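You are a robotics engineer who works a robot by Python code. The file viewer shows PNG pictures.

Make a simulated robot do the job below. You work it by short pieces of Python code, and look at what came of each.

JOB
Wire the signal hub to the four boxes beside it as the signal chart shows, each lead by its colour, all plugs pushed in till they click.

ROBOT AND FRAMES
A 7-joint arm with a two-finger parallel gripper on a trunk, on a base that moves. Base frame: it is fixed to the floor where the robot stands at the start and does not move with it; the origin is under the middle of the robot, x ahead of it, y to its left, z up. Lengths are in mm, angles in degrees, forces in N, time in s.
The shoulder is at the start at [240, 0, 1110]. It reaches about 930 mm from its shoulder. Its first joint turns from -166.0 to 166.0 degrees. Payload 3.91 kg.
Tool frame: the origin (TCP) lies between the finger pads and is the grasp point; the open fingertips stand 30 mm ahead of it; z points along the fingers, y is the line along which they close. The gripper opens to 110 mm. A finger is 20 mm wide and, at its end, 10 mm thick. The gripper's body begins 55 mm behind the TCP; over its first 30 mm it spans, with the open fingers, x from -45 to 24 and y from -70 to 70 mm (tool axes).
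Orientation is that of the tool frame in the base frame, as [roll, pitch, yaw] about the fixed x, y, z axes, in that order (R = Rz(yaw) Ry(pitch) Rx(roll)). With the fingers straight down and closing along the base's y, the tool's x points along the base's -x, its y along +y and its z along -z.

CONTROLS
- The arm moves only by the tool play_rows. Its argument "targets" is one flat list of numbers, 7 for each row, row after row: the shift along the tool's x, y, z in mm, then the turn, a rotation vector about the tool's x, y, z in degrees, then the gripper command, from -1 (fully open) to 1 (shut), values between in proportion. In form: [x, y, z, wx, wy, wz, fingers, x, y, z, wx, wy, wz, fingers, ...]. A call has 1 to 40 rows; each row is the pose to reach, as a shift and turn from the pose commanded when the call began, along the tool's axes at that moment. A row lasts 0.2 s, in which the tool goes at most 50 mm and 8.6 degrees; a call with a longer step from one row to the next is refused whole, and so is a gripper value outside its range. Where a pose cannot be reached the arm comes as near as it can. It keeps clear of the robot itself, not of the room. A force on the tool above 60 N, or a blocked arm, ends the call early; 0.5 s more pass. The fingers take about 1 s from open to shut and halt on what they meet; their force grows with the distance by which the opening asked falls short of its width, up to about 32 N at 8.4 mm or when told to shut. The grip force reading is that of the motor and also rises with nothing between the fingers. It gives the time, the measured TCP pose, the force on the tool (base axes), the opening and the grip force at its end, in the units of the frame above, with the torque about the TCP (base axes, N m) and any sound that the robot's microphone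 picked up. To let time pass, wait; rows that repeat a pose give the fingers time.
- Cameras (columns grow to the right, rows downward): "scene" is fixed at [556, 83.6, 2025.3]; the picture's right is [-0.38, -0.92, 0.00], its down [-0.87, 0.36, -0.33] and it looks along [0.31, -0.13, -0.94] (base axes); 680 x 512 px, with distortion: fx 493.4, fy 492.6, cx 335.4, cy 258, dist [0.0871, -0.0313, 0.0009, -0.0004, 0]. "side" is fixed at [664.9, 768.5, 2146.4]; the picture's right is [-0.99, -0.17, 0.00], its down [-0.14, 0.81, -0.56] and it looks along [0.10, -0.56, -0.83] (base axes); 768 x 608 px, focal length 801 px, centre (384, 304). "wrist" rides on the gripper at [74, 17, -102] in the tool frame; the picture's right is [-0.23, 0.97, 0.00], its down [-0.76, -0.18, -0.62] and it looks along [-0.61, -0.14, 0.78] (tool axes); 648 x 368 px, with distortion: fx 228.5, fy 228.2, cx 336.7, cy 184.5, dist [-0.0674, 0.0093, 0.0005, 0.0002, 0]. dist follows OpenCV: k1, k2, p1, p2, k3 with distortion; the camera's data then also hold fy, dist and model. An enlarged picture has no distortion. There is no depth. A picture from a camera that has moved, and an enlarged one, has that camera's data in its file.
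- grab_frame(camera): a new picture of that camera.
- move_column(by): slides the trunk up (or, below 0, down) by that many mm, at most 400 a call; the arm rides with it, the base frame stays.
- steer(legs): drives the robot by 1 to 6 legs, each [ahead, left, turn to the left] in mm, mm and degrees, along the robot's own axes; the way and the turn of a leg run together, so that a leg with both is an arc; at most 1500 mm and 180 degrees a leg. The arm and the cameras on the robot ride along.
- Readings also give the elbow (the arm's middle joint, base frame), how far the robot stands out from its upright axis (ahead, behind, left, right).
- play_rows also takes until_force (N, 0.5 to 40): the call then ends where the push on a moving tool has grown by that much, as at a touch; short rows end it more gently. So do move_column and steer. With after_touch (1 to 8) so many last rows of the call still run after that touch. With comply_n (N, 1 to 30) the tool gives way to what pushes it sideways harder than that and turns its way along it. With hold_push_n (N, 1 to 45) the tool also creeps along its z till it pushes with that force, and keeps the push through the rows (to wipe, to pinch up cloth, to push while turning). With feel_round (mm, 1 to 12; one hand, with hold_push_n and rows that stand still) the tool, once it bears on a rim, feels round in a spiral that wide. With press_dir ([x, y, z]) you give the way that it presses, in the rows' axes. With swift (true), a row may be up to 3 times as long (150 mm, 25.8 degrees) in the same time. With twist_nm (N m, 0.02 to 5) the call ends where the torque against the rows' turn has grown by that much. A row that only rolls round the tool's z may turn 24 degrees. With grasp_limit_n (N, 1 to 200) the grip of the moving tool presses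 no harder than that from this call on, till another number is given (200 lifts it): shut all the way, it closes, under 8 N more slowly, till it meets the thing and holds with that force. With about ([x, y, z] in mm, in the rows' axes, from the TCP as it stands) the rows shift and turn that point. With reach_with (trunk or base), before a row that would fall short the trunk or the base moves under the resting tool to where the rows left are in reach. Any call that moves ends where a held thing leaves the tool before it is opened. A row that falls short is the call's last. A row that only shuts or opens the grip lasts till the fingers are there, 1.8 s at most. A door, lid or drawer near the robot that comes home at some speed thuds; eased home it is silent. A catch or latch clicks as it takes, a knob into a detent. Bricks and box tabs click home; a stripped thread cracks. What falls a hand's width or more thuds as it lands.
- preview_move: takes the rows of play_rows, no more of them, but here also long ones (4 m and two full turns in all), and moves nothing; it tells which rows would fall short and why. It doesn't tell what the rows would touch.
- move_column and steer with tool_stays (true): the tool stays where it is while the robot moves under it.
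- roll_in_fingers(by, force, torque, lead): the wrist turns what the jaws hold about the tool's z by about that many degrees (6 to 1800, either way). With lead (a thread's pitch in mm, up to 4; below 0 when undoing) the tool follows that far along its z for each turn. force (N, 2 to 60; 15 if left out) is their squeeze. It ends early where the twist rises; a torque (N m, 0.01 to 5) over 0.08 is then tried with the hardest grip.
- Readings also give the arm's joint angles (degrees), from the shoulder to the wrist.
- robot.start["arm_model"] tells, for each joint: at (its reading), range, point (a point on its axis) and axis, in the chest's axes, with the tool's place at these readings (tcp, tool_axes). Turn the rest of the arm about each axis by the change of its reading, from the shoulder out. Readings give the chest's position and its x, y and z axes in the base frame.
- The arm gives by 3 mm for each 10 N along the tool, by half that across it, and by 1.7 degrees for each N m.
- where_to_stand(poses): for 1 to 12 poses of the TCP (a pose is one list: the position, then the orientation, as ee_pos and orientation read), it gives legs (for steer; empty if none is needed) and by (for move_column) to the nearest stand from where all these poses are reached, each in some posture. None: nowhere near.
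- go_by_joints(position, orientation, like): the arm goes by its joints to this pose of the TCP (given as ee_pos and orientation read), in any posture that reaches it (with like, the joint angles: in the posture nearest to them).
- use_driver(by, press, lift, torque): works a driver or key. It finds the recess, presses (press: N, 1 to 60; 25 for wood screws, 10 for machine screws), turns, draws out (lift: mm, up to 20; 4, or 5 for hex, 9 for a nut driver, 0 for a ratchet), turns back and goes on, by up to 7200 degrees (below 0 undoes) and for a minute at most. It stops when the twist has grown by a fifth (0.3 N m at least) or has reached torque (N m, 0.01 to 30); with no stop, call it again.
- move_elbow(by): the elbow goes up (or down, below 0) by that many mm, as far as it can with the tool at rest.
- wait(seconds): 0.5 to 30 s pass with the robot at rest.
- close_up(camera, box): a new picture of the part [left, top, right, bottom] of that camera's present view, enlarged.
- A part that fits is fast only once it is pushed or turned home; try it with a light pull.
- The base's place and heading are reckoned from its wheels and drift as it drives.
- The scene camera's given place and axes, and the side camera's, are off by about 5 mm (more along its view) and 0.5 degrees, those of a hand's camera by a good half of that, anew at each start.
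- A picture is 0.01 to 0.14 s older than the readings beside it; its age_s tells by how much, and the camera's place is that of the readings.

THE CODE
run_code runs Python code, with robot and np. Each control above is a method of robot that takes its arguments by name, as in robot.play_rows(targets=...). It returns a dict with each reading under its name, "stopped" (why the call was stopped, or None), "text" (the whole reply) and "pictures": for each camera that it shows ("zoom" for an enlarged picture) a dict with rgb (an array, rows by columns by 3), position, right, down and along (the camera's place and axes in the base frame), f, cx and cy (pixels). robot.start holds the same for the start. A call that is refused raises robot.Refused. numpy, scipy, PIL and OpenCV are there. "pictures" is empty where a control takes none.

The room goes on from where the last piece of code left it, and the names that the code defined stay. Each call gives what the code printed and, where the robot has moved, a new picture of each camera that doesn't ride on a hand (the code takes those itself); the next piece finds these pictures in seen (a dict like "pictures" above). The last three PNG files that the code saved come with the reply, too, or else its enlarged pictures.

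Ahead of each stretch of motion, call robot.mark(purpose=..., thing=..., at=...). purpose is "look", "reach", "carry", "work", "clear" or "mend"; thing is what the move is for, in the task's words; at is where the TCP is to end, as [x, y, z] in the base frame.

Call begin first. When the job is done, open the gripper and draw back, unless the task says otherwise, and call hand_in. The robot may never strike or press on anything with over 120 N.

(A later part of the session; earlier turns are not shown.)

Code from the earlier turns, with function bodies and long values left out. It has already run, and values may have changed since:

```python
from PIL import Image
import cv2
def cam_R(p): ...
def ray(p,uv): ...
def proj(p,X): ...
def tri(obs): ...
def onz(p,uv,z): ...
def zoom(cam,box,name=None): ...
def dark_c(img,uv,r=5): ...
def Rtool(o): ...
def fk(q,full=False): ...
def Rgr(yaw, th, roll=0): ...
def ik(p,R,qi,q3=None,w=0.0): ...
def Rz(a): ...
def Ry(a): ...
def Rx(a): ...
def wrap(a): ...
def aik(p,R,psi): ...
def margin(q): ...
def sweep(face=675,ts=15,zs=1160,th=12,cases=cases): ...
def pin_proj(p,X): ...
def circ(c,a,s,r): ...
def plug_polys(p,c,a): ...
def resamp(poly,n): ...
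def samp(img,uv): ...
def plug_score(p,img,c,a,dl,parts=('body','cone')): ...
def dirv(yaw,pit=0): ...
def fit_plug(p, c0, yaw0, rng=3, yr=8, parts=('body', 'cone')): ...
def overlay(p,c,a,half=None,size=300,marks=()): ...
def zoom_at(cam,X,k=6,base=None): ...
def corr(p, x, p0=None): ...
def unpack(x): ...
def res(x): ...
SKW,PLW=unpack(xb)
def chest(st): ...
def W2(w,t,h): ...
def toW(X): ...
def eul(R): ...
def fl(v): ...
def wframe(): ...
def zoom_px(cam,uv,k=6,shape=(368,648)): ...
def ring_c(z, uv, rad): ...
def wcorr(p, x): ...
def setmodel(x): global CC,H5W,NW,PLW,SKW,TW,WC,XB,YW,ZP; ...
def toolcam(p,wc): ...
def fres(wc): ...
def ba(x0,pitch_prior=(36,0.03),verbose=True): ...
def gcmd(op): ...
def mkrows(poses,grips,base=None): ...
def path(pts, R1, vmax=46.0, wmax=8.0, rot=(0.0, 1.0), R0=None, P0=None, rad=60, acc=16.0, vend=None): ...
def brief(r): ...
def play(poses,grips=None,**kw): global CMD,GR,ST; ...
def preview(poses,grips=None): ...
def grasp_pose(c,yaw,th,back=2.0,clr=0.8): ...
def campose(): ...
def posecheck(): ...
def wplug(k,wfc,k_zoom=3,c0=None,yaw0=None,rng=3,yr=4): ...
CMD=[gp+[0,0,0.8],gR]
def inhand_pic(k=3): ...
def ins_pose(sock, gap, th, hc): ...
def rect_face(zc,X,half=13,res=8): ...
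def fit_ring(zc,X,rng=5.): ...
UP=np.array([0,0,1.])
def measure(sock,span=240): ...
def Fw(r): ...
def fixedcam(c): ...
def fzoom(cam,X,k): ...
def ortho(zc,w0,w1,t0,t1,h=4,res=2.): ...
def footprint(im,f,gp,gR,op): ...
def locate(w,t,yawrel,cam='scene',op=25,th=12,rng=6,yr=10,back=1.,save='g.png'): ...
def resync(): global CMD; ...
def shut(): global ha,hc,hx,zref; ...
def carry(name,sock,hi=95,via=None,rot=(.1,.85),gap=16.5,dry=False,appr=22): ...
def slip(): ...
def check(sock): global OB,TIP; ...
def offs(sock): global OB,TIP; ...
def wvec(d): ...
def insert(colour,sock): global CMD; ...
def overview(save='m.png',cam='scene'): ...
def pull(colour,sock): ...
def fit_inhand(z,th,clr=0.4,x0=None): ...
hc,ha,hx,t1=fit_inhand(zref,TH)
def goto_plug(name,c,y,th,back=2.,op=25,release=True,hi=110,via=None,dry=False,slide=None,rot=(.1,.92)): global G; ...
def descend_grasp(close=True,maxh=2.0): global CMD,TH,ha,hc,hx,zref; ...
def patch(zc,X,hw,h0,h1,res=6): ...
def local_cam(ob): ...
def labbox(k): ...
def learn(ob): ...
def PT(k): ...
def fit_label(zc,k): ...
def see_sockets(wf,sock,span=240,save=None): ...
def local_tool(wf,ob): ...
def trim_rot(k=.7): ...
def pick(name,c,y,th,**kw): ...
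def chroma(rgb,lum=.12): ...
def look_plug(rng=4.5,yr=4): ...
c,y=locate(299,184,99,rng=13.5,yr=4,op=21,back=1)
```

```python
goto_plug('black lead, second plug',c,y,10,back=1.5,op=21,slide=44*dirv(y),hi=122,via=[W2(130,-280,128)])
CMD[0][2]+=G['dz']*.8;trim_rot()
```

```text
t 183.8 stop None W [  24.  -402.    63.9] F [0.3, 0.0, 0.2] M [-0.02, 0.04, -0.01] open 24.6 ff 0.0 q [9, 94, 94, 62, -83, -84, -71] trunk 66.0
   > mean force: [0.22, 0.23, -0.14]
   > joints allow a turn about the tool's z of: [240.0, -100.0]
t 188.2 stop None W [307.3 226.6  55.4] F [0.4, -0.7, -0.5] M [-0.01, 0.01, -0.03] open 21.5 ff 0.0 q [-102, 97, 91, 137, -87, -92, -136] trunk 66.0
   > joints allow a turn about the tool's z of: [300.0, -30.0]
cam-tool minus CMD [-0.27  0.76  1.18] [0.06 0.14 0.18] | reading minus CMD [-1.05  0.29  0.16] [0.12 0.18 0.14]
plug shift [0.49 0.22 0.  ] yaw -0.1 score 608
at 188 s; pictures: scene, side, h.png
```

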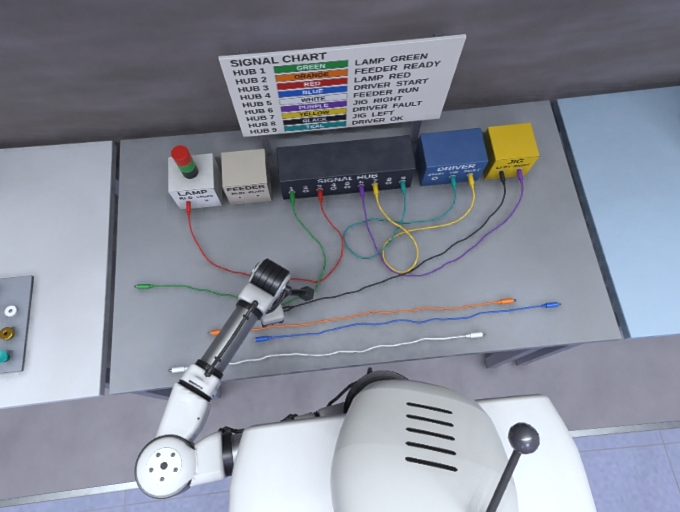

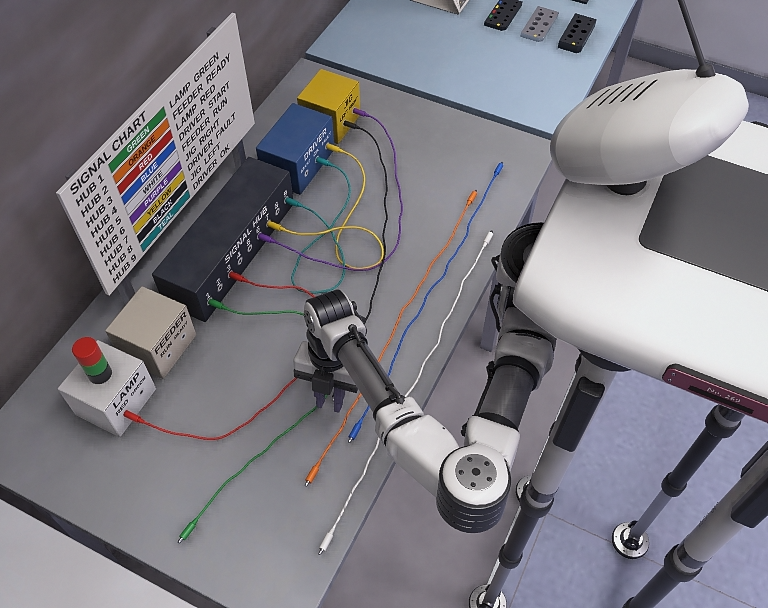

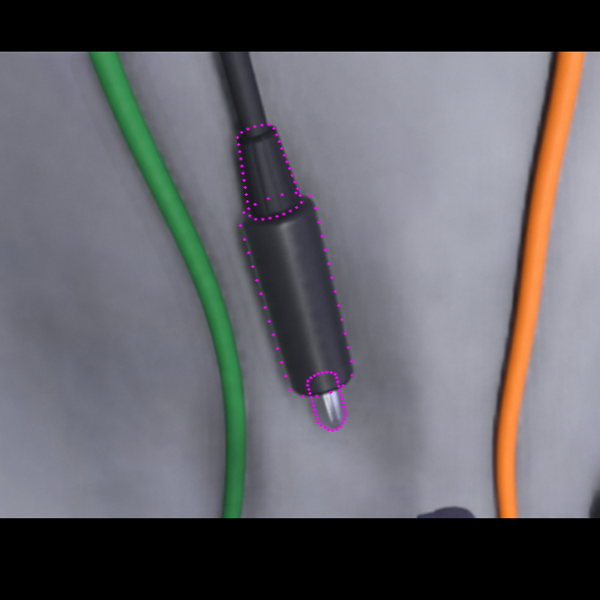

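```python
CMD[0][2]+=0.3
descend_grasp(close=False)
z=inhand_pic(3);Image.fromarray(cv2.resize(z['rgb'],None,fx=1.5,fy=1.5,interpolation=cv2.INTER_CUBIC)).save('o.png')
```

```text
t 190.2 stop stopped in row 8: the force on the tool changed by as much as was asked; the commanded pose now lies on the row's line, as far along as the tool got W [304.6 223.9  33. ] F [-0.2, -0.9, 0.1] M [-0.03, 0.0, 0.01] open 21.5 ff 0.0 q [-101, 95, 95, 137, -83, -90, -137] trunk 68.0
   > joints allow a turn about the tool's z of: [310.0, -30.0]
   > stopped in row 8: the force on the tool changed by as much as was asked; the commanded pose now lies on the row's line, as far along as the tool got
touch height 2.19 xy off [ 5.17 40.86]
NOT closing
at 190 s; pictures: scene, side, o.png
```

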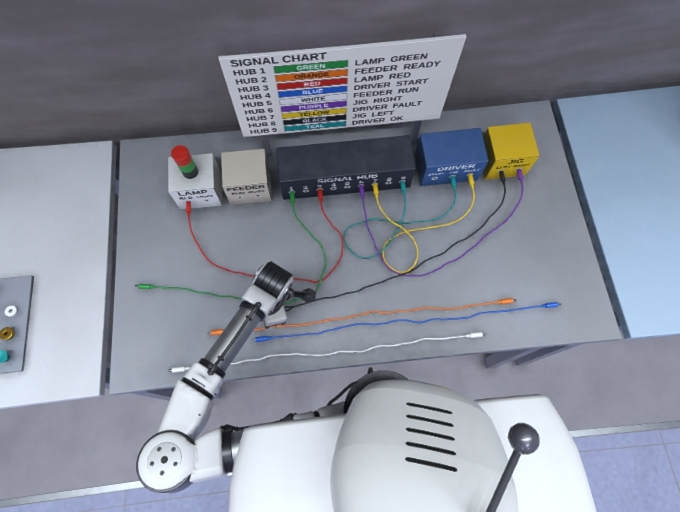

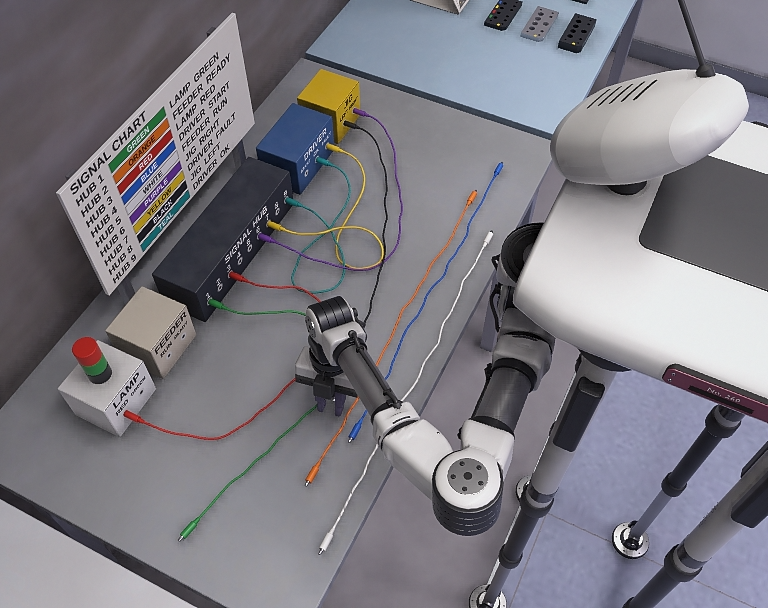

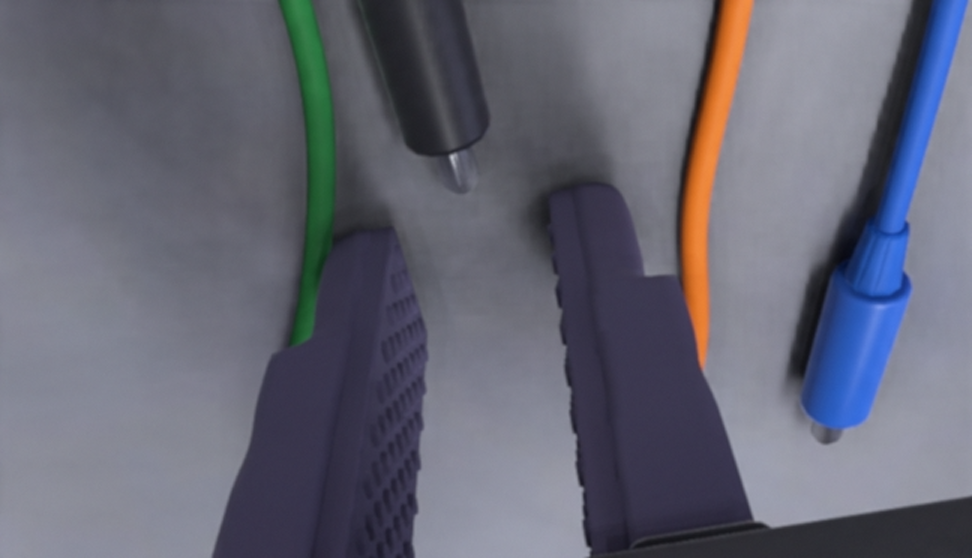

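```python
look_plug()
gp,gR=grasp_pose(G['c1'],G['y1'],G['th'],G['back'],clr=0)
print('tool minus grasp, tool axes',(CMD[0]-gp)@gR)
zs=fzoom('side',CMD[0]-UP*28,6);Image.fromarray(zs['rgb']).save('s.png')
```

```text
cam-tool minus CMD [-0.13 -0.26  0.43] [0.15 0.14 0.24] | reading minus CMD [ 0.13  0.26 -0.43] [0.12 0.18 0.25]
plug shift [ 0.64 -0.18  0.  ] yaw -0.3 score 537
tool minus grasp, tool axes [-40.33  -0.12   4.89]
at 190 s; pictures: h.png, s.png
```

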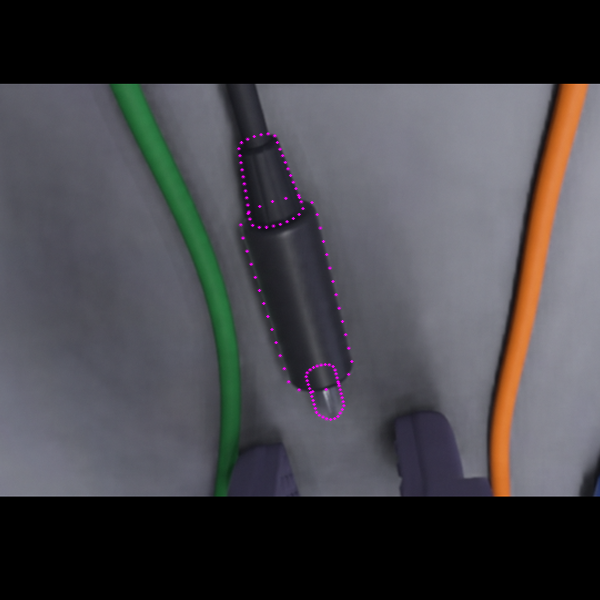

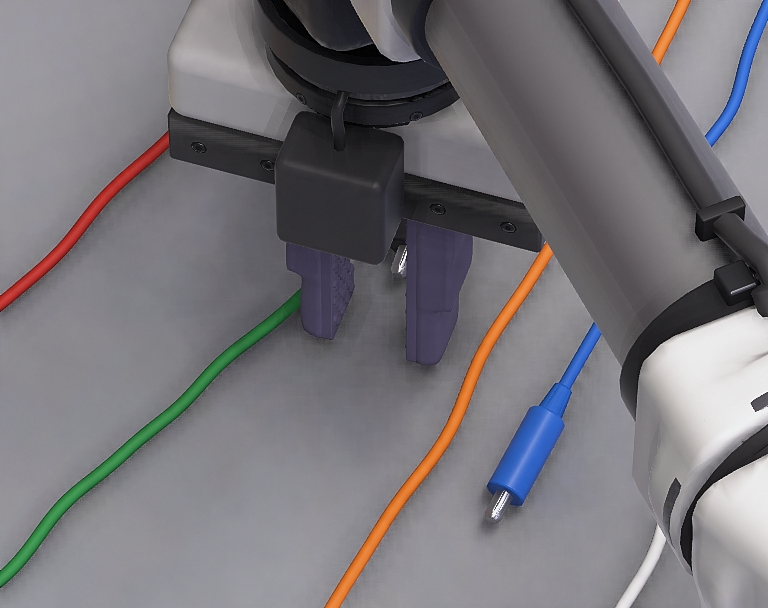

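```python
gR=CMD[1];gp=grasp_pose(G['c1'],G['y1'],G['th'],G['back'],clr=0)[0];p0=CMD[0].copy();Y=gR[:,1]
sd=p0-gp;sd[2]=0
ps=[(gp+sd+Y*2.2+UP*1.2,gR),(gp+sd*.96+Y*2.2+UP*.5,gR)]+[(gp+sd*(1-u)+Y*2.2*min(1,(1-u)*4)+UP*.5,gR) for u in np.linspace(0.04,1,10)[1:]]+[(gp+UP*h,gR) for h in(-.5,-1.5,-2.5,-3.5)]
r=play(ps,gcmd(G['op']),until_force=3.)
resync();print('tool minus grasp',CMD[0]-gp)
z=inhand_pic(3);Image.fromarray(cv2.resize(z['rgb'],None,fx=1.5,fy=1.5,interpolation=cv2.INTER_CUBIC)).save('o.png')
```

```text
t 193.5 stop stopped in row 14: the force on the tool changed by as much as was asked; the commanded pose now lies on the row's line, as far along as the tool got W [299.  182.   30.6] F [-0.2, 0.1, -0.6] M [0.0, 0.0, -0.02] open 21.5 ff 0.1 q [-95, 94, 95, 140, -84, -92, -145] trunk 68.0
   > joints allow a turn about the tool's z of: [310.0, -30.0]
   > stopped in row 14: the force on the tool changed by as much as was asked; the commanded pose now lies on the row's line, as far along as the tool got
tool minus grasp [-1.46 -0.31  0.51]
at 194 s; pictures: scene, side, o.png
```

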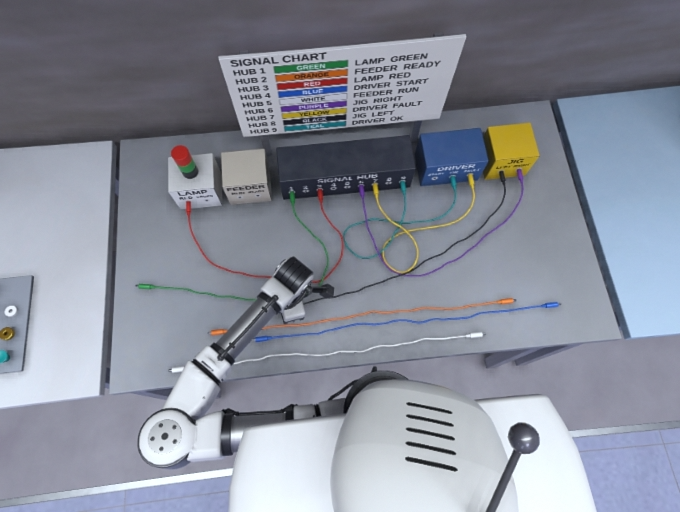

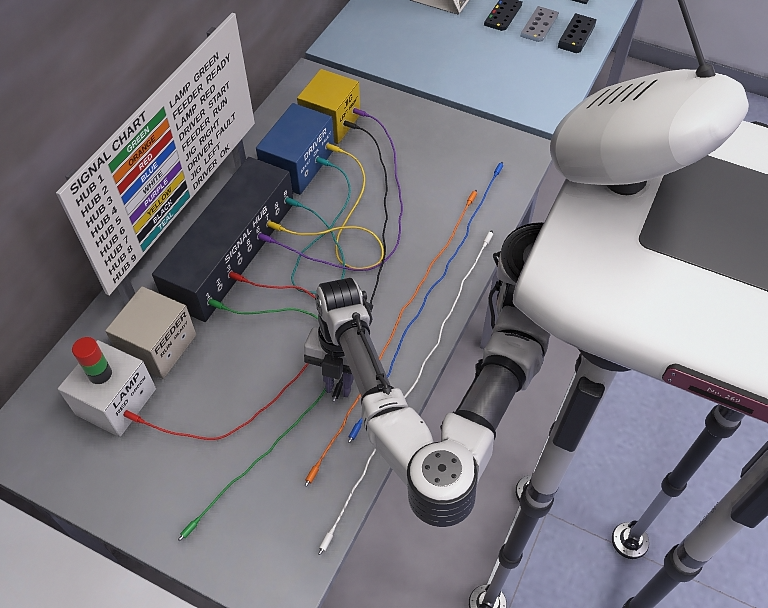

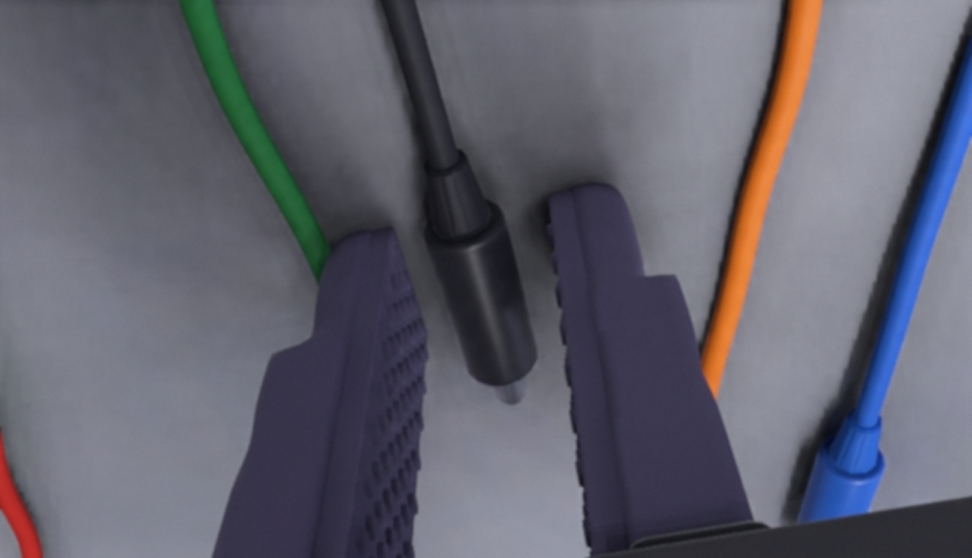

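```python
TH=G['th']
assert shut()
print(carry('black lead to HUB 8','H8',hi=118,rot=(.05,.7),appr=15))
learn(OB);overview()
```

```text
t 194.3 stop None W [299.  182.   30.6] F [0.6, -0.3, 0.5] M [0.03, 0.02, 0.01] open 10.7 ff 31.7 q [-95, 94, 95, 140, -83, -92, -144] trunk 68.0
   > mean force: [-0.22, 0.09, -0.1]
   > joints allow a turn about the tool's z of: [310.0, -30.0]
in hand [-2.05  0.05 26.44] x 1.4
t 199.2 stop None W [  39.2 -107.9   64.2] F [1.1, 0.0, -1.2] M [0.02, 0.0, 0.0] open 10.7 ff 32.0 q [-37, 93, 90, 101, -84, -85, -64] trunk 68.0
   > joints allow a turn about the tool's z of: [230.0, -120.0]
  local e [-0.11 -0.4  -0.64 -0.01 -0.01 -0.01] n 10 max res 0.4
tip rel socket (w,t,h) [8.9  0.4  1.07] axis t,h deg [-0.09  0.19] true-CMD [ 1.68  0.13 -0.93]
in hand [-1.85  0.05 26.4 ] x 1.2
slip along -0.2
(array([8.9 , 0.1 , 0.17]), np.float64(-0.20000000000000018))
at 199 s; pictures: scene, side, o.png, m.png
```

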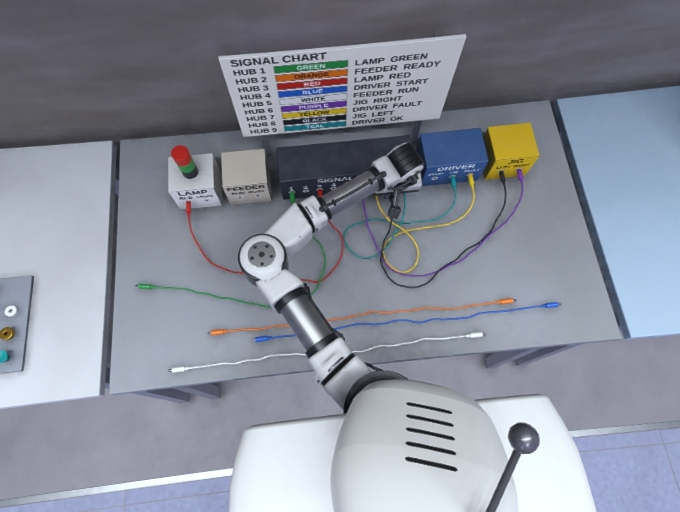

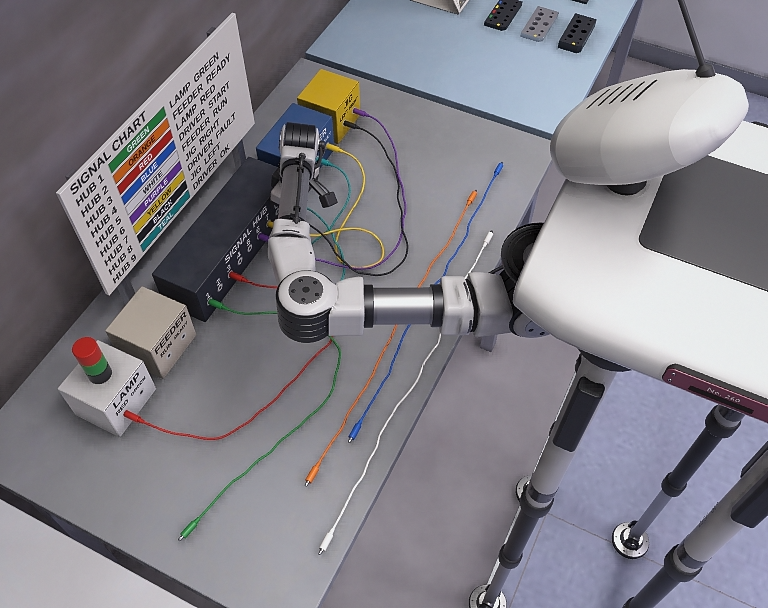

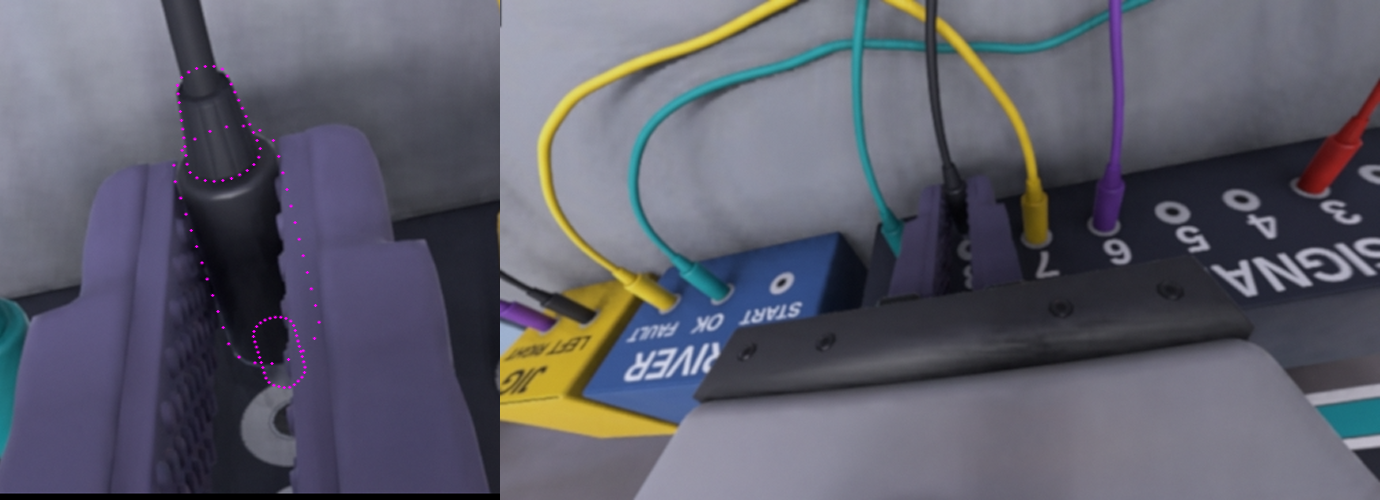

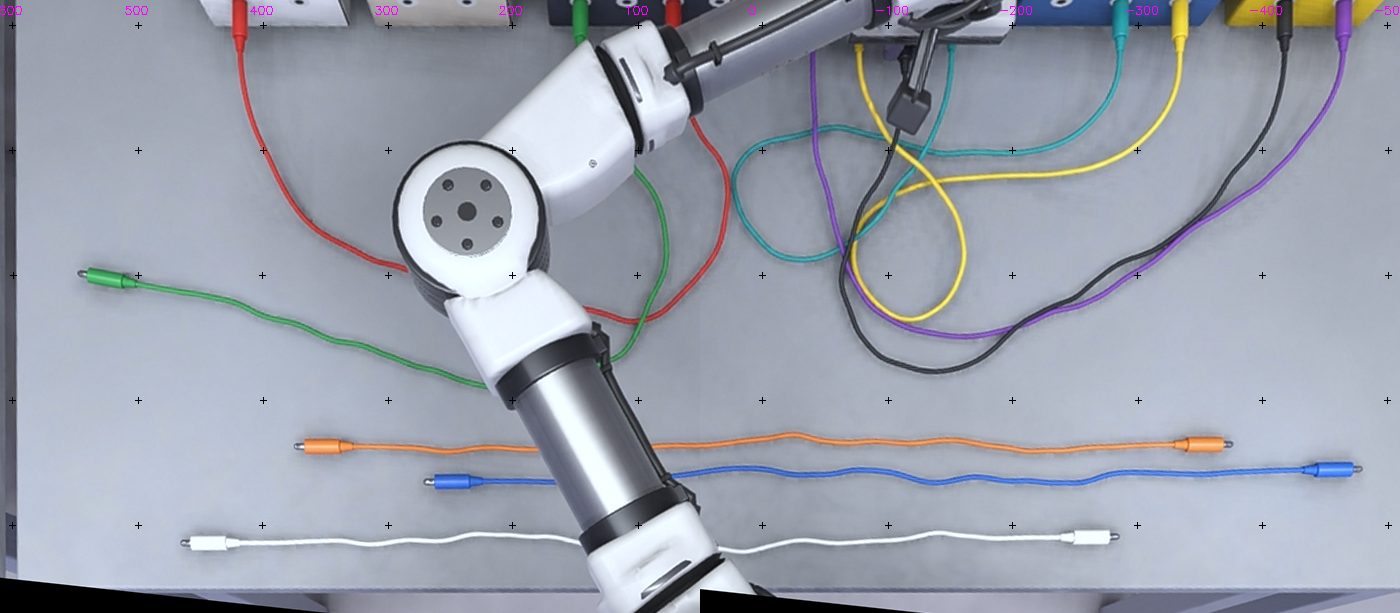

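```python
print(insert('black','H8'));learn(OB)
c,y=locate(202,524,80,rng=4.5,yr=5)
```

```text
t 199.9 stop None W [  30.5 -106.5   65.2] F [0.4, -0.2, -0.3] M [0.02, 0.0, 0.0] open 10.7 ff 32.1 q [-36, 93, 90, 99, -84, -85, -63] trunk 68.0
   > joints allow a turn about the tool's z of: [230.0, -110.0]
  local e [ 0.27 -0.47 -0.45  0.    0.03 -0.03] n 10 max res 0.4
tip rel socket (w,t,h) [1.41 0.46 1.48] axis t,h deg [-0.11  0.04] true-CMD [ 0.62  0.3  -0.27]
at mouth [1.41 0.16 0.58]
t 202.2 stop None W [  21.  -107.5   64.6] F [-11.1, 3.1, 0.3] M [0.08, 0.22, 0.06] open 10.7 ff 32.1 q [-35, 93, 90, 96, -84, -85, -61] trunk 68.0
   > joints allow a turn about the tool's z of: [230.0, -110.0]
   > heard: snap
  local e [0.05 0.67 0.28 0.03 0.02 0.03] n 10 max res 0.4
tip rel socket (w,t,h) [-8.31  0.04  1.09] axis t,h deg [-0.17 -0.6 ] true-CMD [4.63 0.03 0.14]
pushed [-8.31 -0.26  0.19] [-11.52  -0.3    0.3 ] snap True
t 204.7 stop stopped in row 9: the force on the tool changed by as much as was asked; the commanded pose now lies on the row's line, as far along as the tool got W [  21.4 -107.5   64.2] F [0.6, -0.2, 0.8] M [-0.03, -0.02, -0.05] open 10.7 ff 31.8 q [-35, 93, 90, 97, -84, -85, -62] trunk 65.0
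   > joints allow a turn about the tool's z of: [230.0, -110.0]
   > stopped in row 9: the force on the tool changed by as much as was asked; the commanded pose now lies on the row's line, as far along as the tool got
  local e [-0.63 -0.35 -0.75  0.   -0.    0.05] n 10 max res 0.4
tip rel socket (w,t,h) [-8.32  0.1   1.14] axis t,h deg [-0.11  0.13] true-CMD [ 0.15 -0.48  1.62]
after pull [-8.32 -0.2   0.24] [ 0.63 -0.01  0.8 ] held True
True
plug at w,t 203.4 523.9 yaw rel 79.6 score 771
at 205 s; pictures: scene, side, g.png
```

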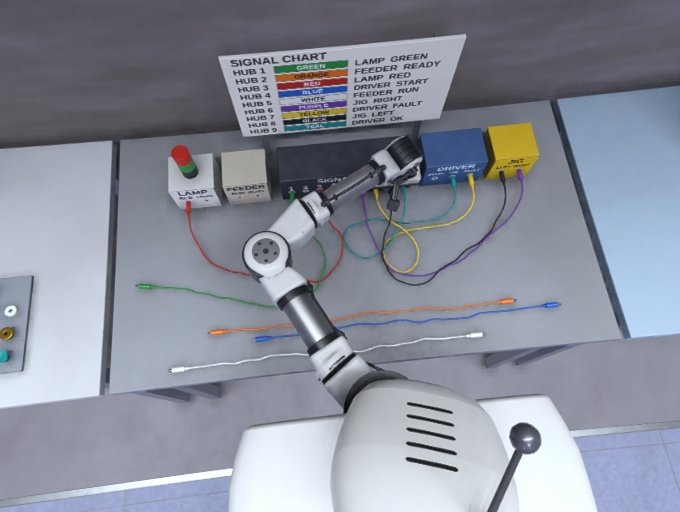

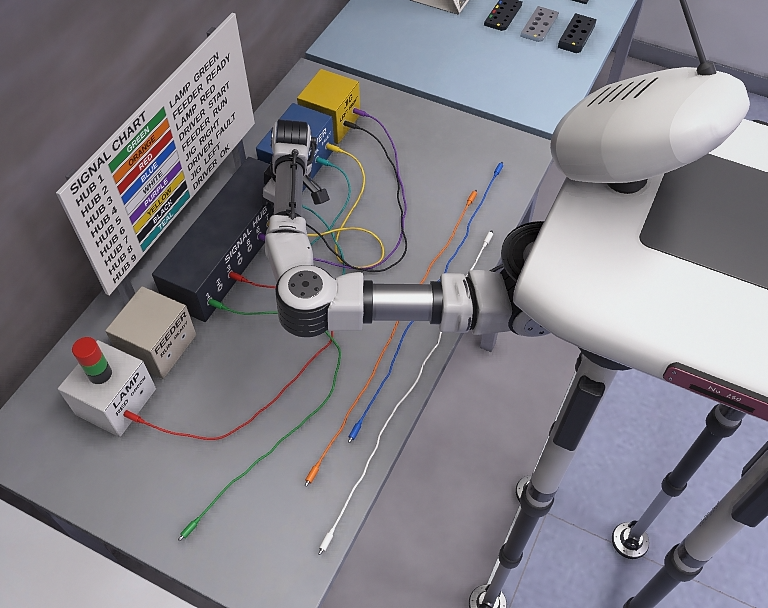

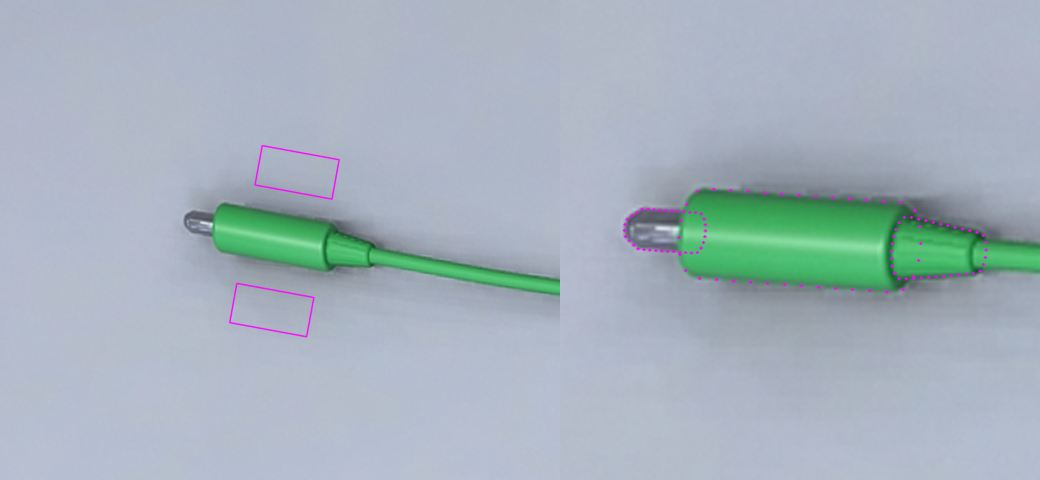

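```python
def pick(name,c,y,th,**kw):
    goto_plug(name,c,y,th,**kw)
    CMD[0][2]+=G['dz']*.8;trim_rot()
    assert G['score']>430 and abs(G['y1']-G['y'])<3,'check the fit'
    assert descend_grasp()
pick('green lead, second plug',c,y,15,back=2.,hi=125)
print(carry('green lead to LAMP GREEN','LG',hi=108,rot=(.05,.8)))
learn(OB);overview()
```

```text
t 205.4 stop None W [  21.4 -107.5   64.2] F [0.2, -0.5, -0.8] M [-0.01, 0.01, 0.0] open 24.7 ff 0.1 q [-35, 93, 90, 97, -84, -85, -62] trunk 65.0
   > mean force: [-0.31, -0.03, -0.1]
   > joints allow a turn about the tool's z of: [230.0, -110.0]
t 209.6 stop None W [205.5 516.   57.7] F [0.7, -0.3, -0.7] M [-0.01, 0.01, -0.01] open 24.7 ff 0.0 q [-94, 91, 90, 86, -77, -85, -71] trunk 65.0
   > joints allow a turn about the tool's z of: [240.0, -120.0]
cam-tool minus CMD [1.06 2.05 2.61] [ 0.02 -0.07 -0.25] | reading minus CMD [0.16 1.7  2.17] [-0.   -0.22 -0.26]
plug shift [0.42 1.33 0.  ] yaw -0.1 score 537
t 212.3 stop stopped in row 11: the force on the tool changed by as much as was asked; the commanded pose now lies on the row's line, as far along as the tool got W [206.6 513.9  30.6] F [-0.4, 0.2, 1.5] M [0.03, -0.01, -0.03] open 24.7 ff 0.3 q [-94, 89, 92, 86, -75, -83, -73] trunk 65.0
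   > joints allow a turn about the tool's z of: [240.0, -120.0]
   > stopped in row 11: the force on the tool changed by as much as was asked; the commanded pose now lies on the row's line, as far along as the tool got
touch height -0.09 xy off [0.26 0.76]
t 213.2 stop None W [206.6 512.3  30.7] F [-0.5, -0.3, -0.3] M [-0.02, -0.02, -0.01] open 10.6 ff 32.1 q [-94, 89, 92, 86, -75, -83, -73] trunk 65.0
   > mean force: [-0.05, -0.24, 0.28]
   > joints allow a turn about the tool's z of: [240.0, -120.0]
in hand [-4.16  0.05 28.  ] x 3.5
t 216.7 stop None W [ 42.4 363.7  65.2] F [1.0, 0.5, -0.4] M [0.03, 0.02, -0.01] open 10.6 ff 32.3 q [-76, 87, 86, 81, -85, -79, -5] trunk 65.0
   > joints allow a turn about the tool's z of: [170.0, -170.0]
  local e [ 0.65  1.33 -0.02  0.04 -0.02  0.01] n 5 max res 0.3
tip rel socket (w,t,h) [7.83 1.36 1.82] axis t,h deg [ 0.46 -0.1 ] true-CMD [ 0.48  0.72 -0.02]
in hand [-4.93  0.05 28.2 ] x 4.3
slip along 0.8
(array([7.83, 1.06, 0.92]), np.float64(0.8000000000000007))
at 217 s; pictures: scene, side, h.png, o.png, m.png
```

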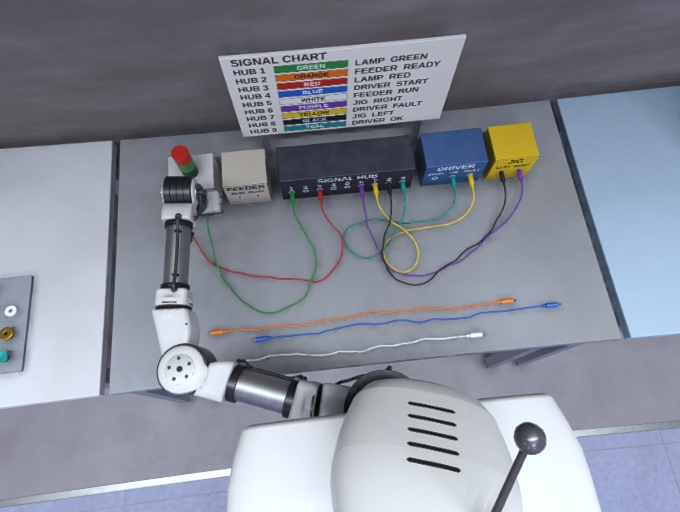

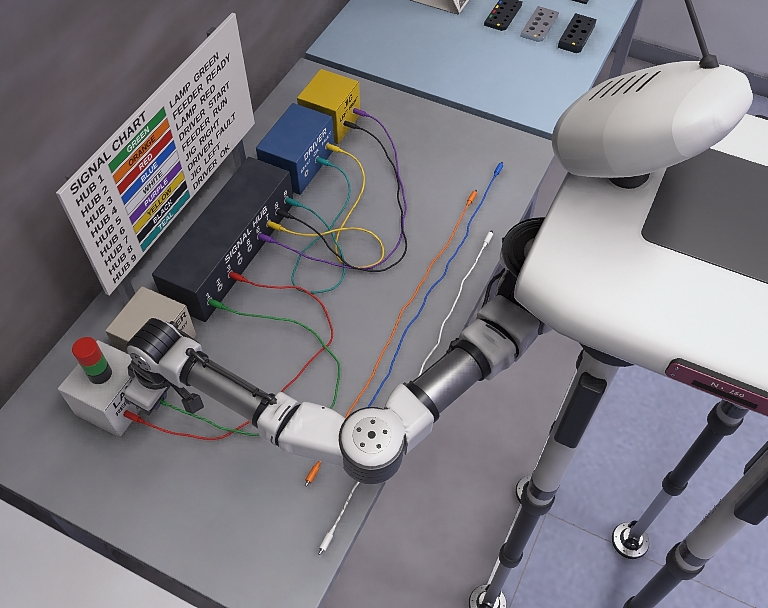

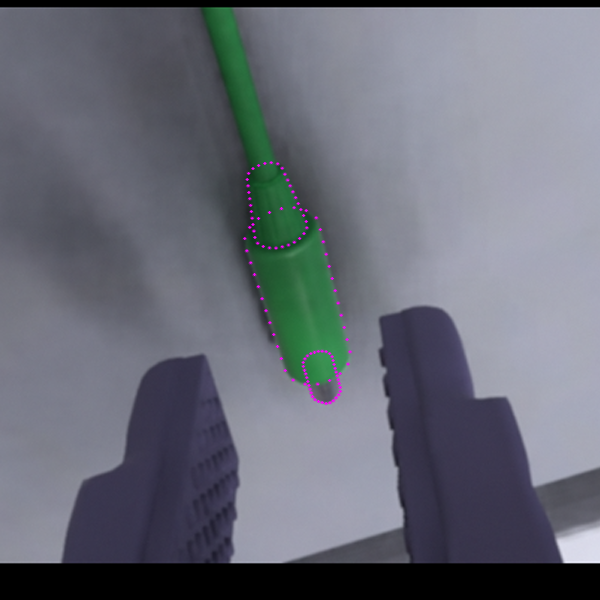

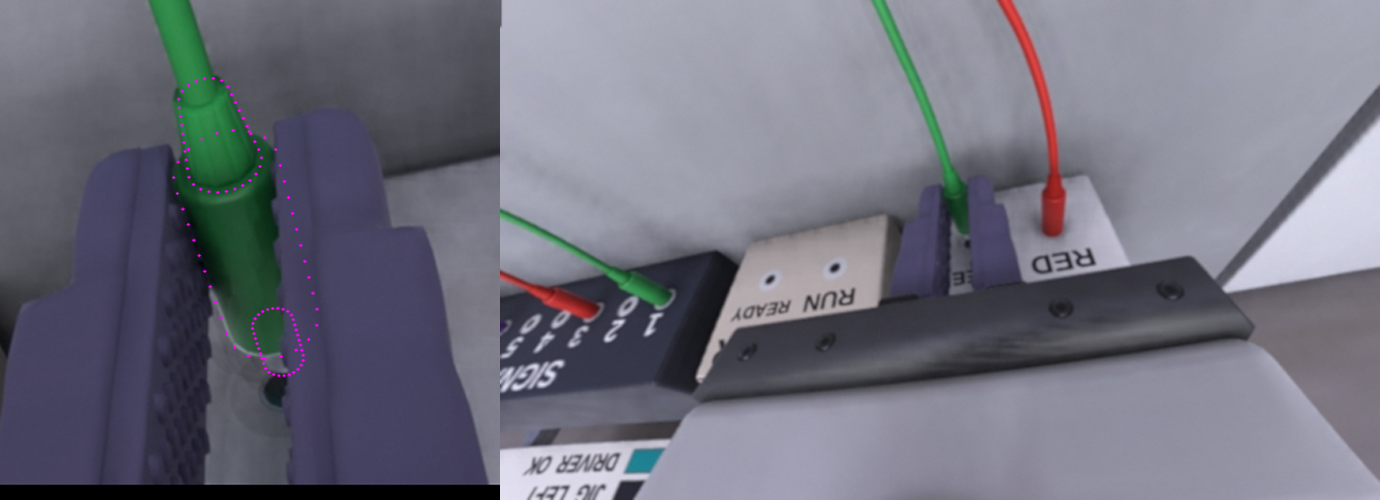

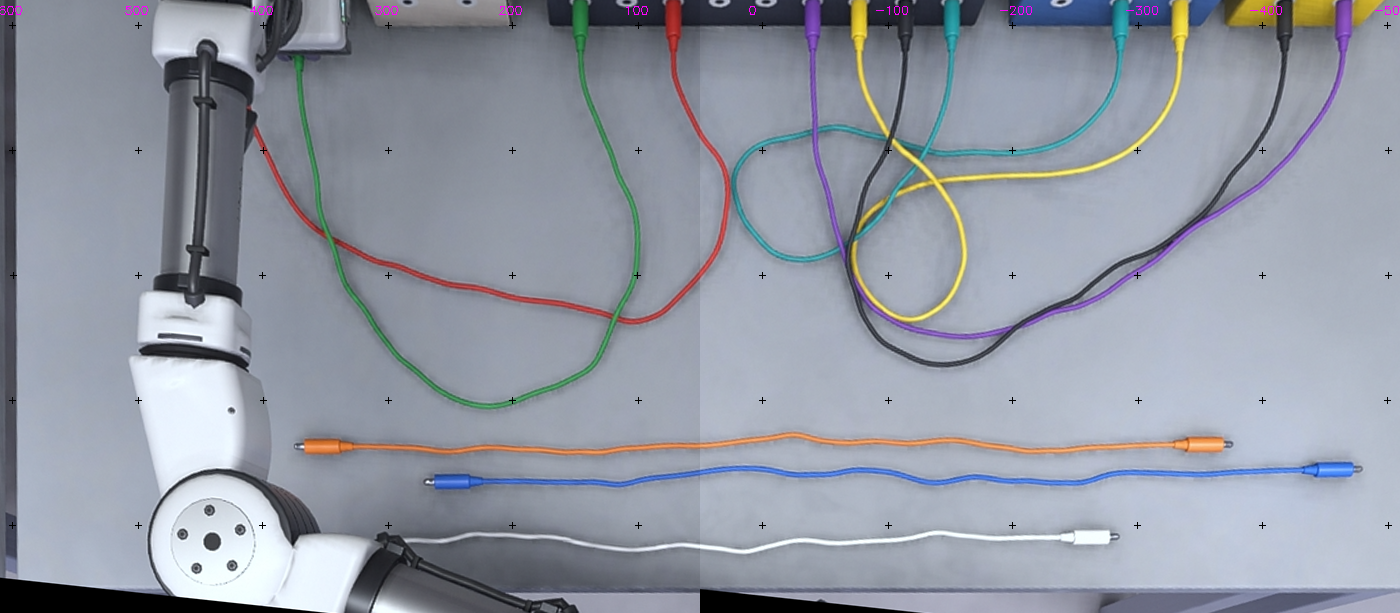

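```python
hc=hc+ha*.4;offs('LG')
print(insert('green','LG'));learn(OB)
w,t,_=toW(PLW['orange_L']);c,y=locate(w,t,90,cam='side',rng=3,yr=4,op=23,back=2);print(toW(PLW['orange_L']))
```

```text
local e [ 0.72  1.34 -0.08  0.03 -0.02  0.01] n 5 max res 0.2
tip rel socket (w,t,h) [7.46 1.42 1.85] axis t,h deg [ 0.46 -0.11] true-CMD [0.51 0.78 0.02]
t 217.6 stop None W [ 35.8 362.3  64.6] F [-0.2, -0.5, 0.2] M [-0.04, 0.0, 0.02] open 10.6 ff 31.7 q [-75, 86, 85, 80, -85, -79, -4] trunk 56.0
   > joints allow a turn about the tool's z of: [170.0, -170.0]
  local e [ 0.48 -0.28  0.33 -0.01 -0.03 -0.01] n 5 max res 0.2
tip rel socket (w,t,h) [ 1.67 -0.39  1.26] axis t,h deg [-0.07 -0.21] true-CMD [-0.27  0.4   0.44]
at mouth [ 1.67 -0.69  0.36]
t 219.8 stop None W [ 26.6 362.5  65.6] F [-10.1, 2.0, 2.6] M [0.05, 0.23, -0.02] open 10.6 ff 31.7 q [-73, 86, 85, 77, -84, -80, -4] trunk 56.0
   > joints allow a turn about the tool's z of: [170.0, -170.0]
   > heard: snap
  local e [ 1.2  -0.52 -1.16 -0.01  0.02 -0.01] n 5 max res 0.4
tip rel socket (w,t,h) [-8.54  0.33  0.99] axis t,h deg [ 0.15 -0.52] true-CMD [3.65 0.4  0.64]
pushed [-8.54  0.03  0.09] [-10.24  -1.06   2.6 ] snap True
t 221.6 stop stopped in row 6: the force on the tool changed by as much as was asked; the commanded pose now lies on the row's line, as far along as the tool got W [ 26.8 362.5  65.3] F [0.6, 0.3, 0.6] M [0.01, -0.04, 0.0] open 10.6 ff 31.9 q [-74, 86, 85, 78, -84, -79, -4] trunk 56.0
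   > joints allow a turn about the tool's z of: [170.0, -170.0]
   > stopped in row 6: the force on the tool changed by as much as was asked; the commanded pose now lies on the row's line, as far along as the tool got
  local e [ 1.08  0.19  0.06  0.01 -0.02 -0.01] n 5 max res 0.2
tip rel socket (w,t,h) [-8.13  0.63  1.22] axis t,h deg [0.15 0.08] true-CMD [-0.05  0.31  0.9 ]
after pull [-8.13  0.33  0.32] [0.49 0.46 0.6 ] held True
True
plug at w,t 337.5 349.7 yaw rel 89.8 score 630
[337.54 351.12   6.  ]
at 222 s; pictures: scene, side, g.png
```

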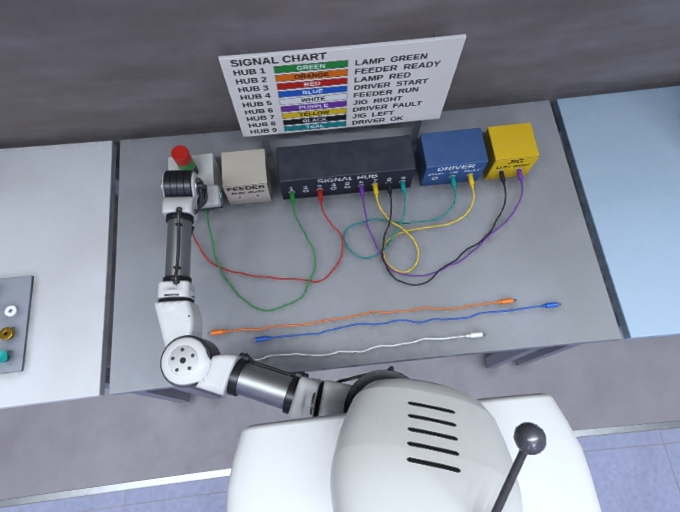

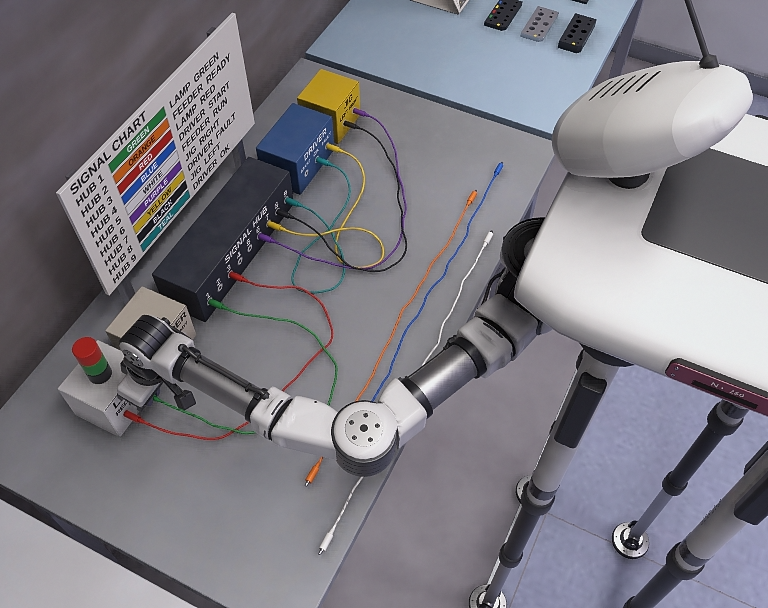

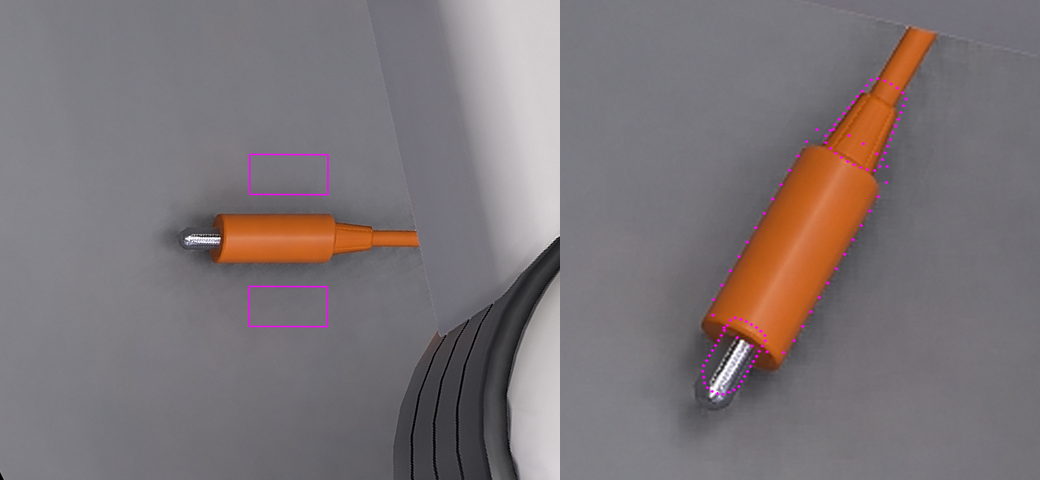

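```python
pick('orange lead, left plug',PLW['orange_L'],y,12,back=1.5,op=24,hi=118)
print(carry('orange lead to FEEDER READY','FRDY',hi=108,rot=(.05,.8)))
learn(OB);overview()
```

```text
t 222.3 stop None W [ 26.9 359.9  64.8] F [-0.6, -0.8, -0.2] M [0.02, -0.02, -0.02] open 23.6 ff 0.1 q [-74, 86, 85, 78, -84, -79, -4] trunk 56.0
   > mean force: [0.17, 0.09, 0.06]
   > joints allow a turn about the tool's z of: [170.0, -170.0]
t 225.9 stop None W [337.1 340.6  53.9] F [-0.5, -0.1, -0.4] M [0.03, -0.01, 0.01] open 23.6 ff 0.0 q [-115, 87, 90, 129, -76, -95, -104] trunk 56.0
   > joints allow a turn about the tool's z of: [270.0, -70.0]
cam-tool minus CMD [-0.05 -1.68  0.09] [0.13 0.04 0.32] | reading minus CMD [-0.34 -2.8  -1.49] [0.03 0.09 0.35]
plug shift [-0.42  0.97  0.  ] yaw 0.7 score 682
t 228.5 stop stopped in row 10: the force on the tool changed by as much as was asked; the commanded pose now lies on the row's line, as far along as the tool got W [338.1 345.   30.7] F [-0.1, 0.3, 1.5] M [-0.01, 0.0, 0.01] open 23.6 ff 0.1 q [-115, 86, 93, 129, -73, -94, -104] trunk 57.0
   > joints allow a turn about the tool's z of: [280.0, -70.0]
   > stopped in row 10: the force on the tool changed by as much as was asked; the commanded pose now lies on the row's line, as far along as the tool got
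touch height 0.2 xy off [-0.1  -1.35]
t 229.2 stop None W [338.2 345.   30.7] F [-0.5, 0.1, 1.1] M [0.03, 0.01, 0.0] open 10.7 ff 32.3 q [-115, 86, 93, 129, -73, -94, -104] trunk 57.0
   > mean force: [-0.32, -0.08, 0.22]
   > joints allow a turn about the tool's z of: [280.0, -70.0]
in hand [-1.22  0.05 26.66] x 0.5
t 233.2 stop None W [ 37.3 233.1  66.7] F [-0.8, 0.4, -0.7] M [0.0, 0.0, 0.01] open 10.7 ff 32.6 q [-71, 87, 86, 95, -82, -83, -23] trunk 57.0
   > joints allow a turn about the tool's z of: [190.0, -150.0]
  local e [ 0.82 -0.84  0.69 -0.03 -0.01 -0.1 ] n 9 max res 0.4
tip rel socket (w,t,h) [7.5  0.83 3.1 ] axis t,h deg [-0.07  0.01] true-CMD [0.2  0.43 1.2 ]
in hand [-1.51  0.05 26.72] x 0.8
slip along 0.3
(array([7.5 , 0.53, 2.2 ]), np.float64(0.3000000000000007))
at 233 s; pictures: scene, side, h.png, o.png, m.png
```

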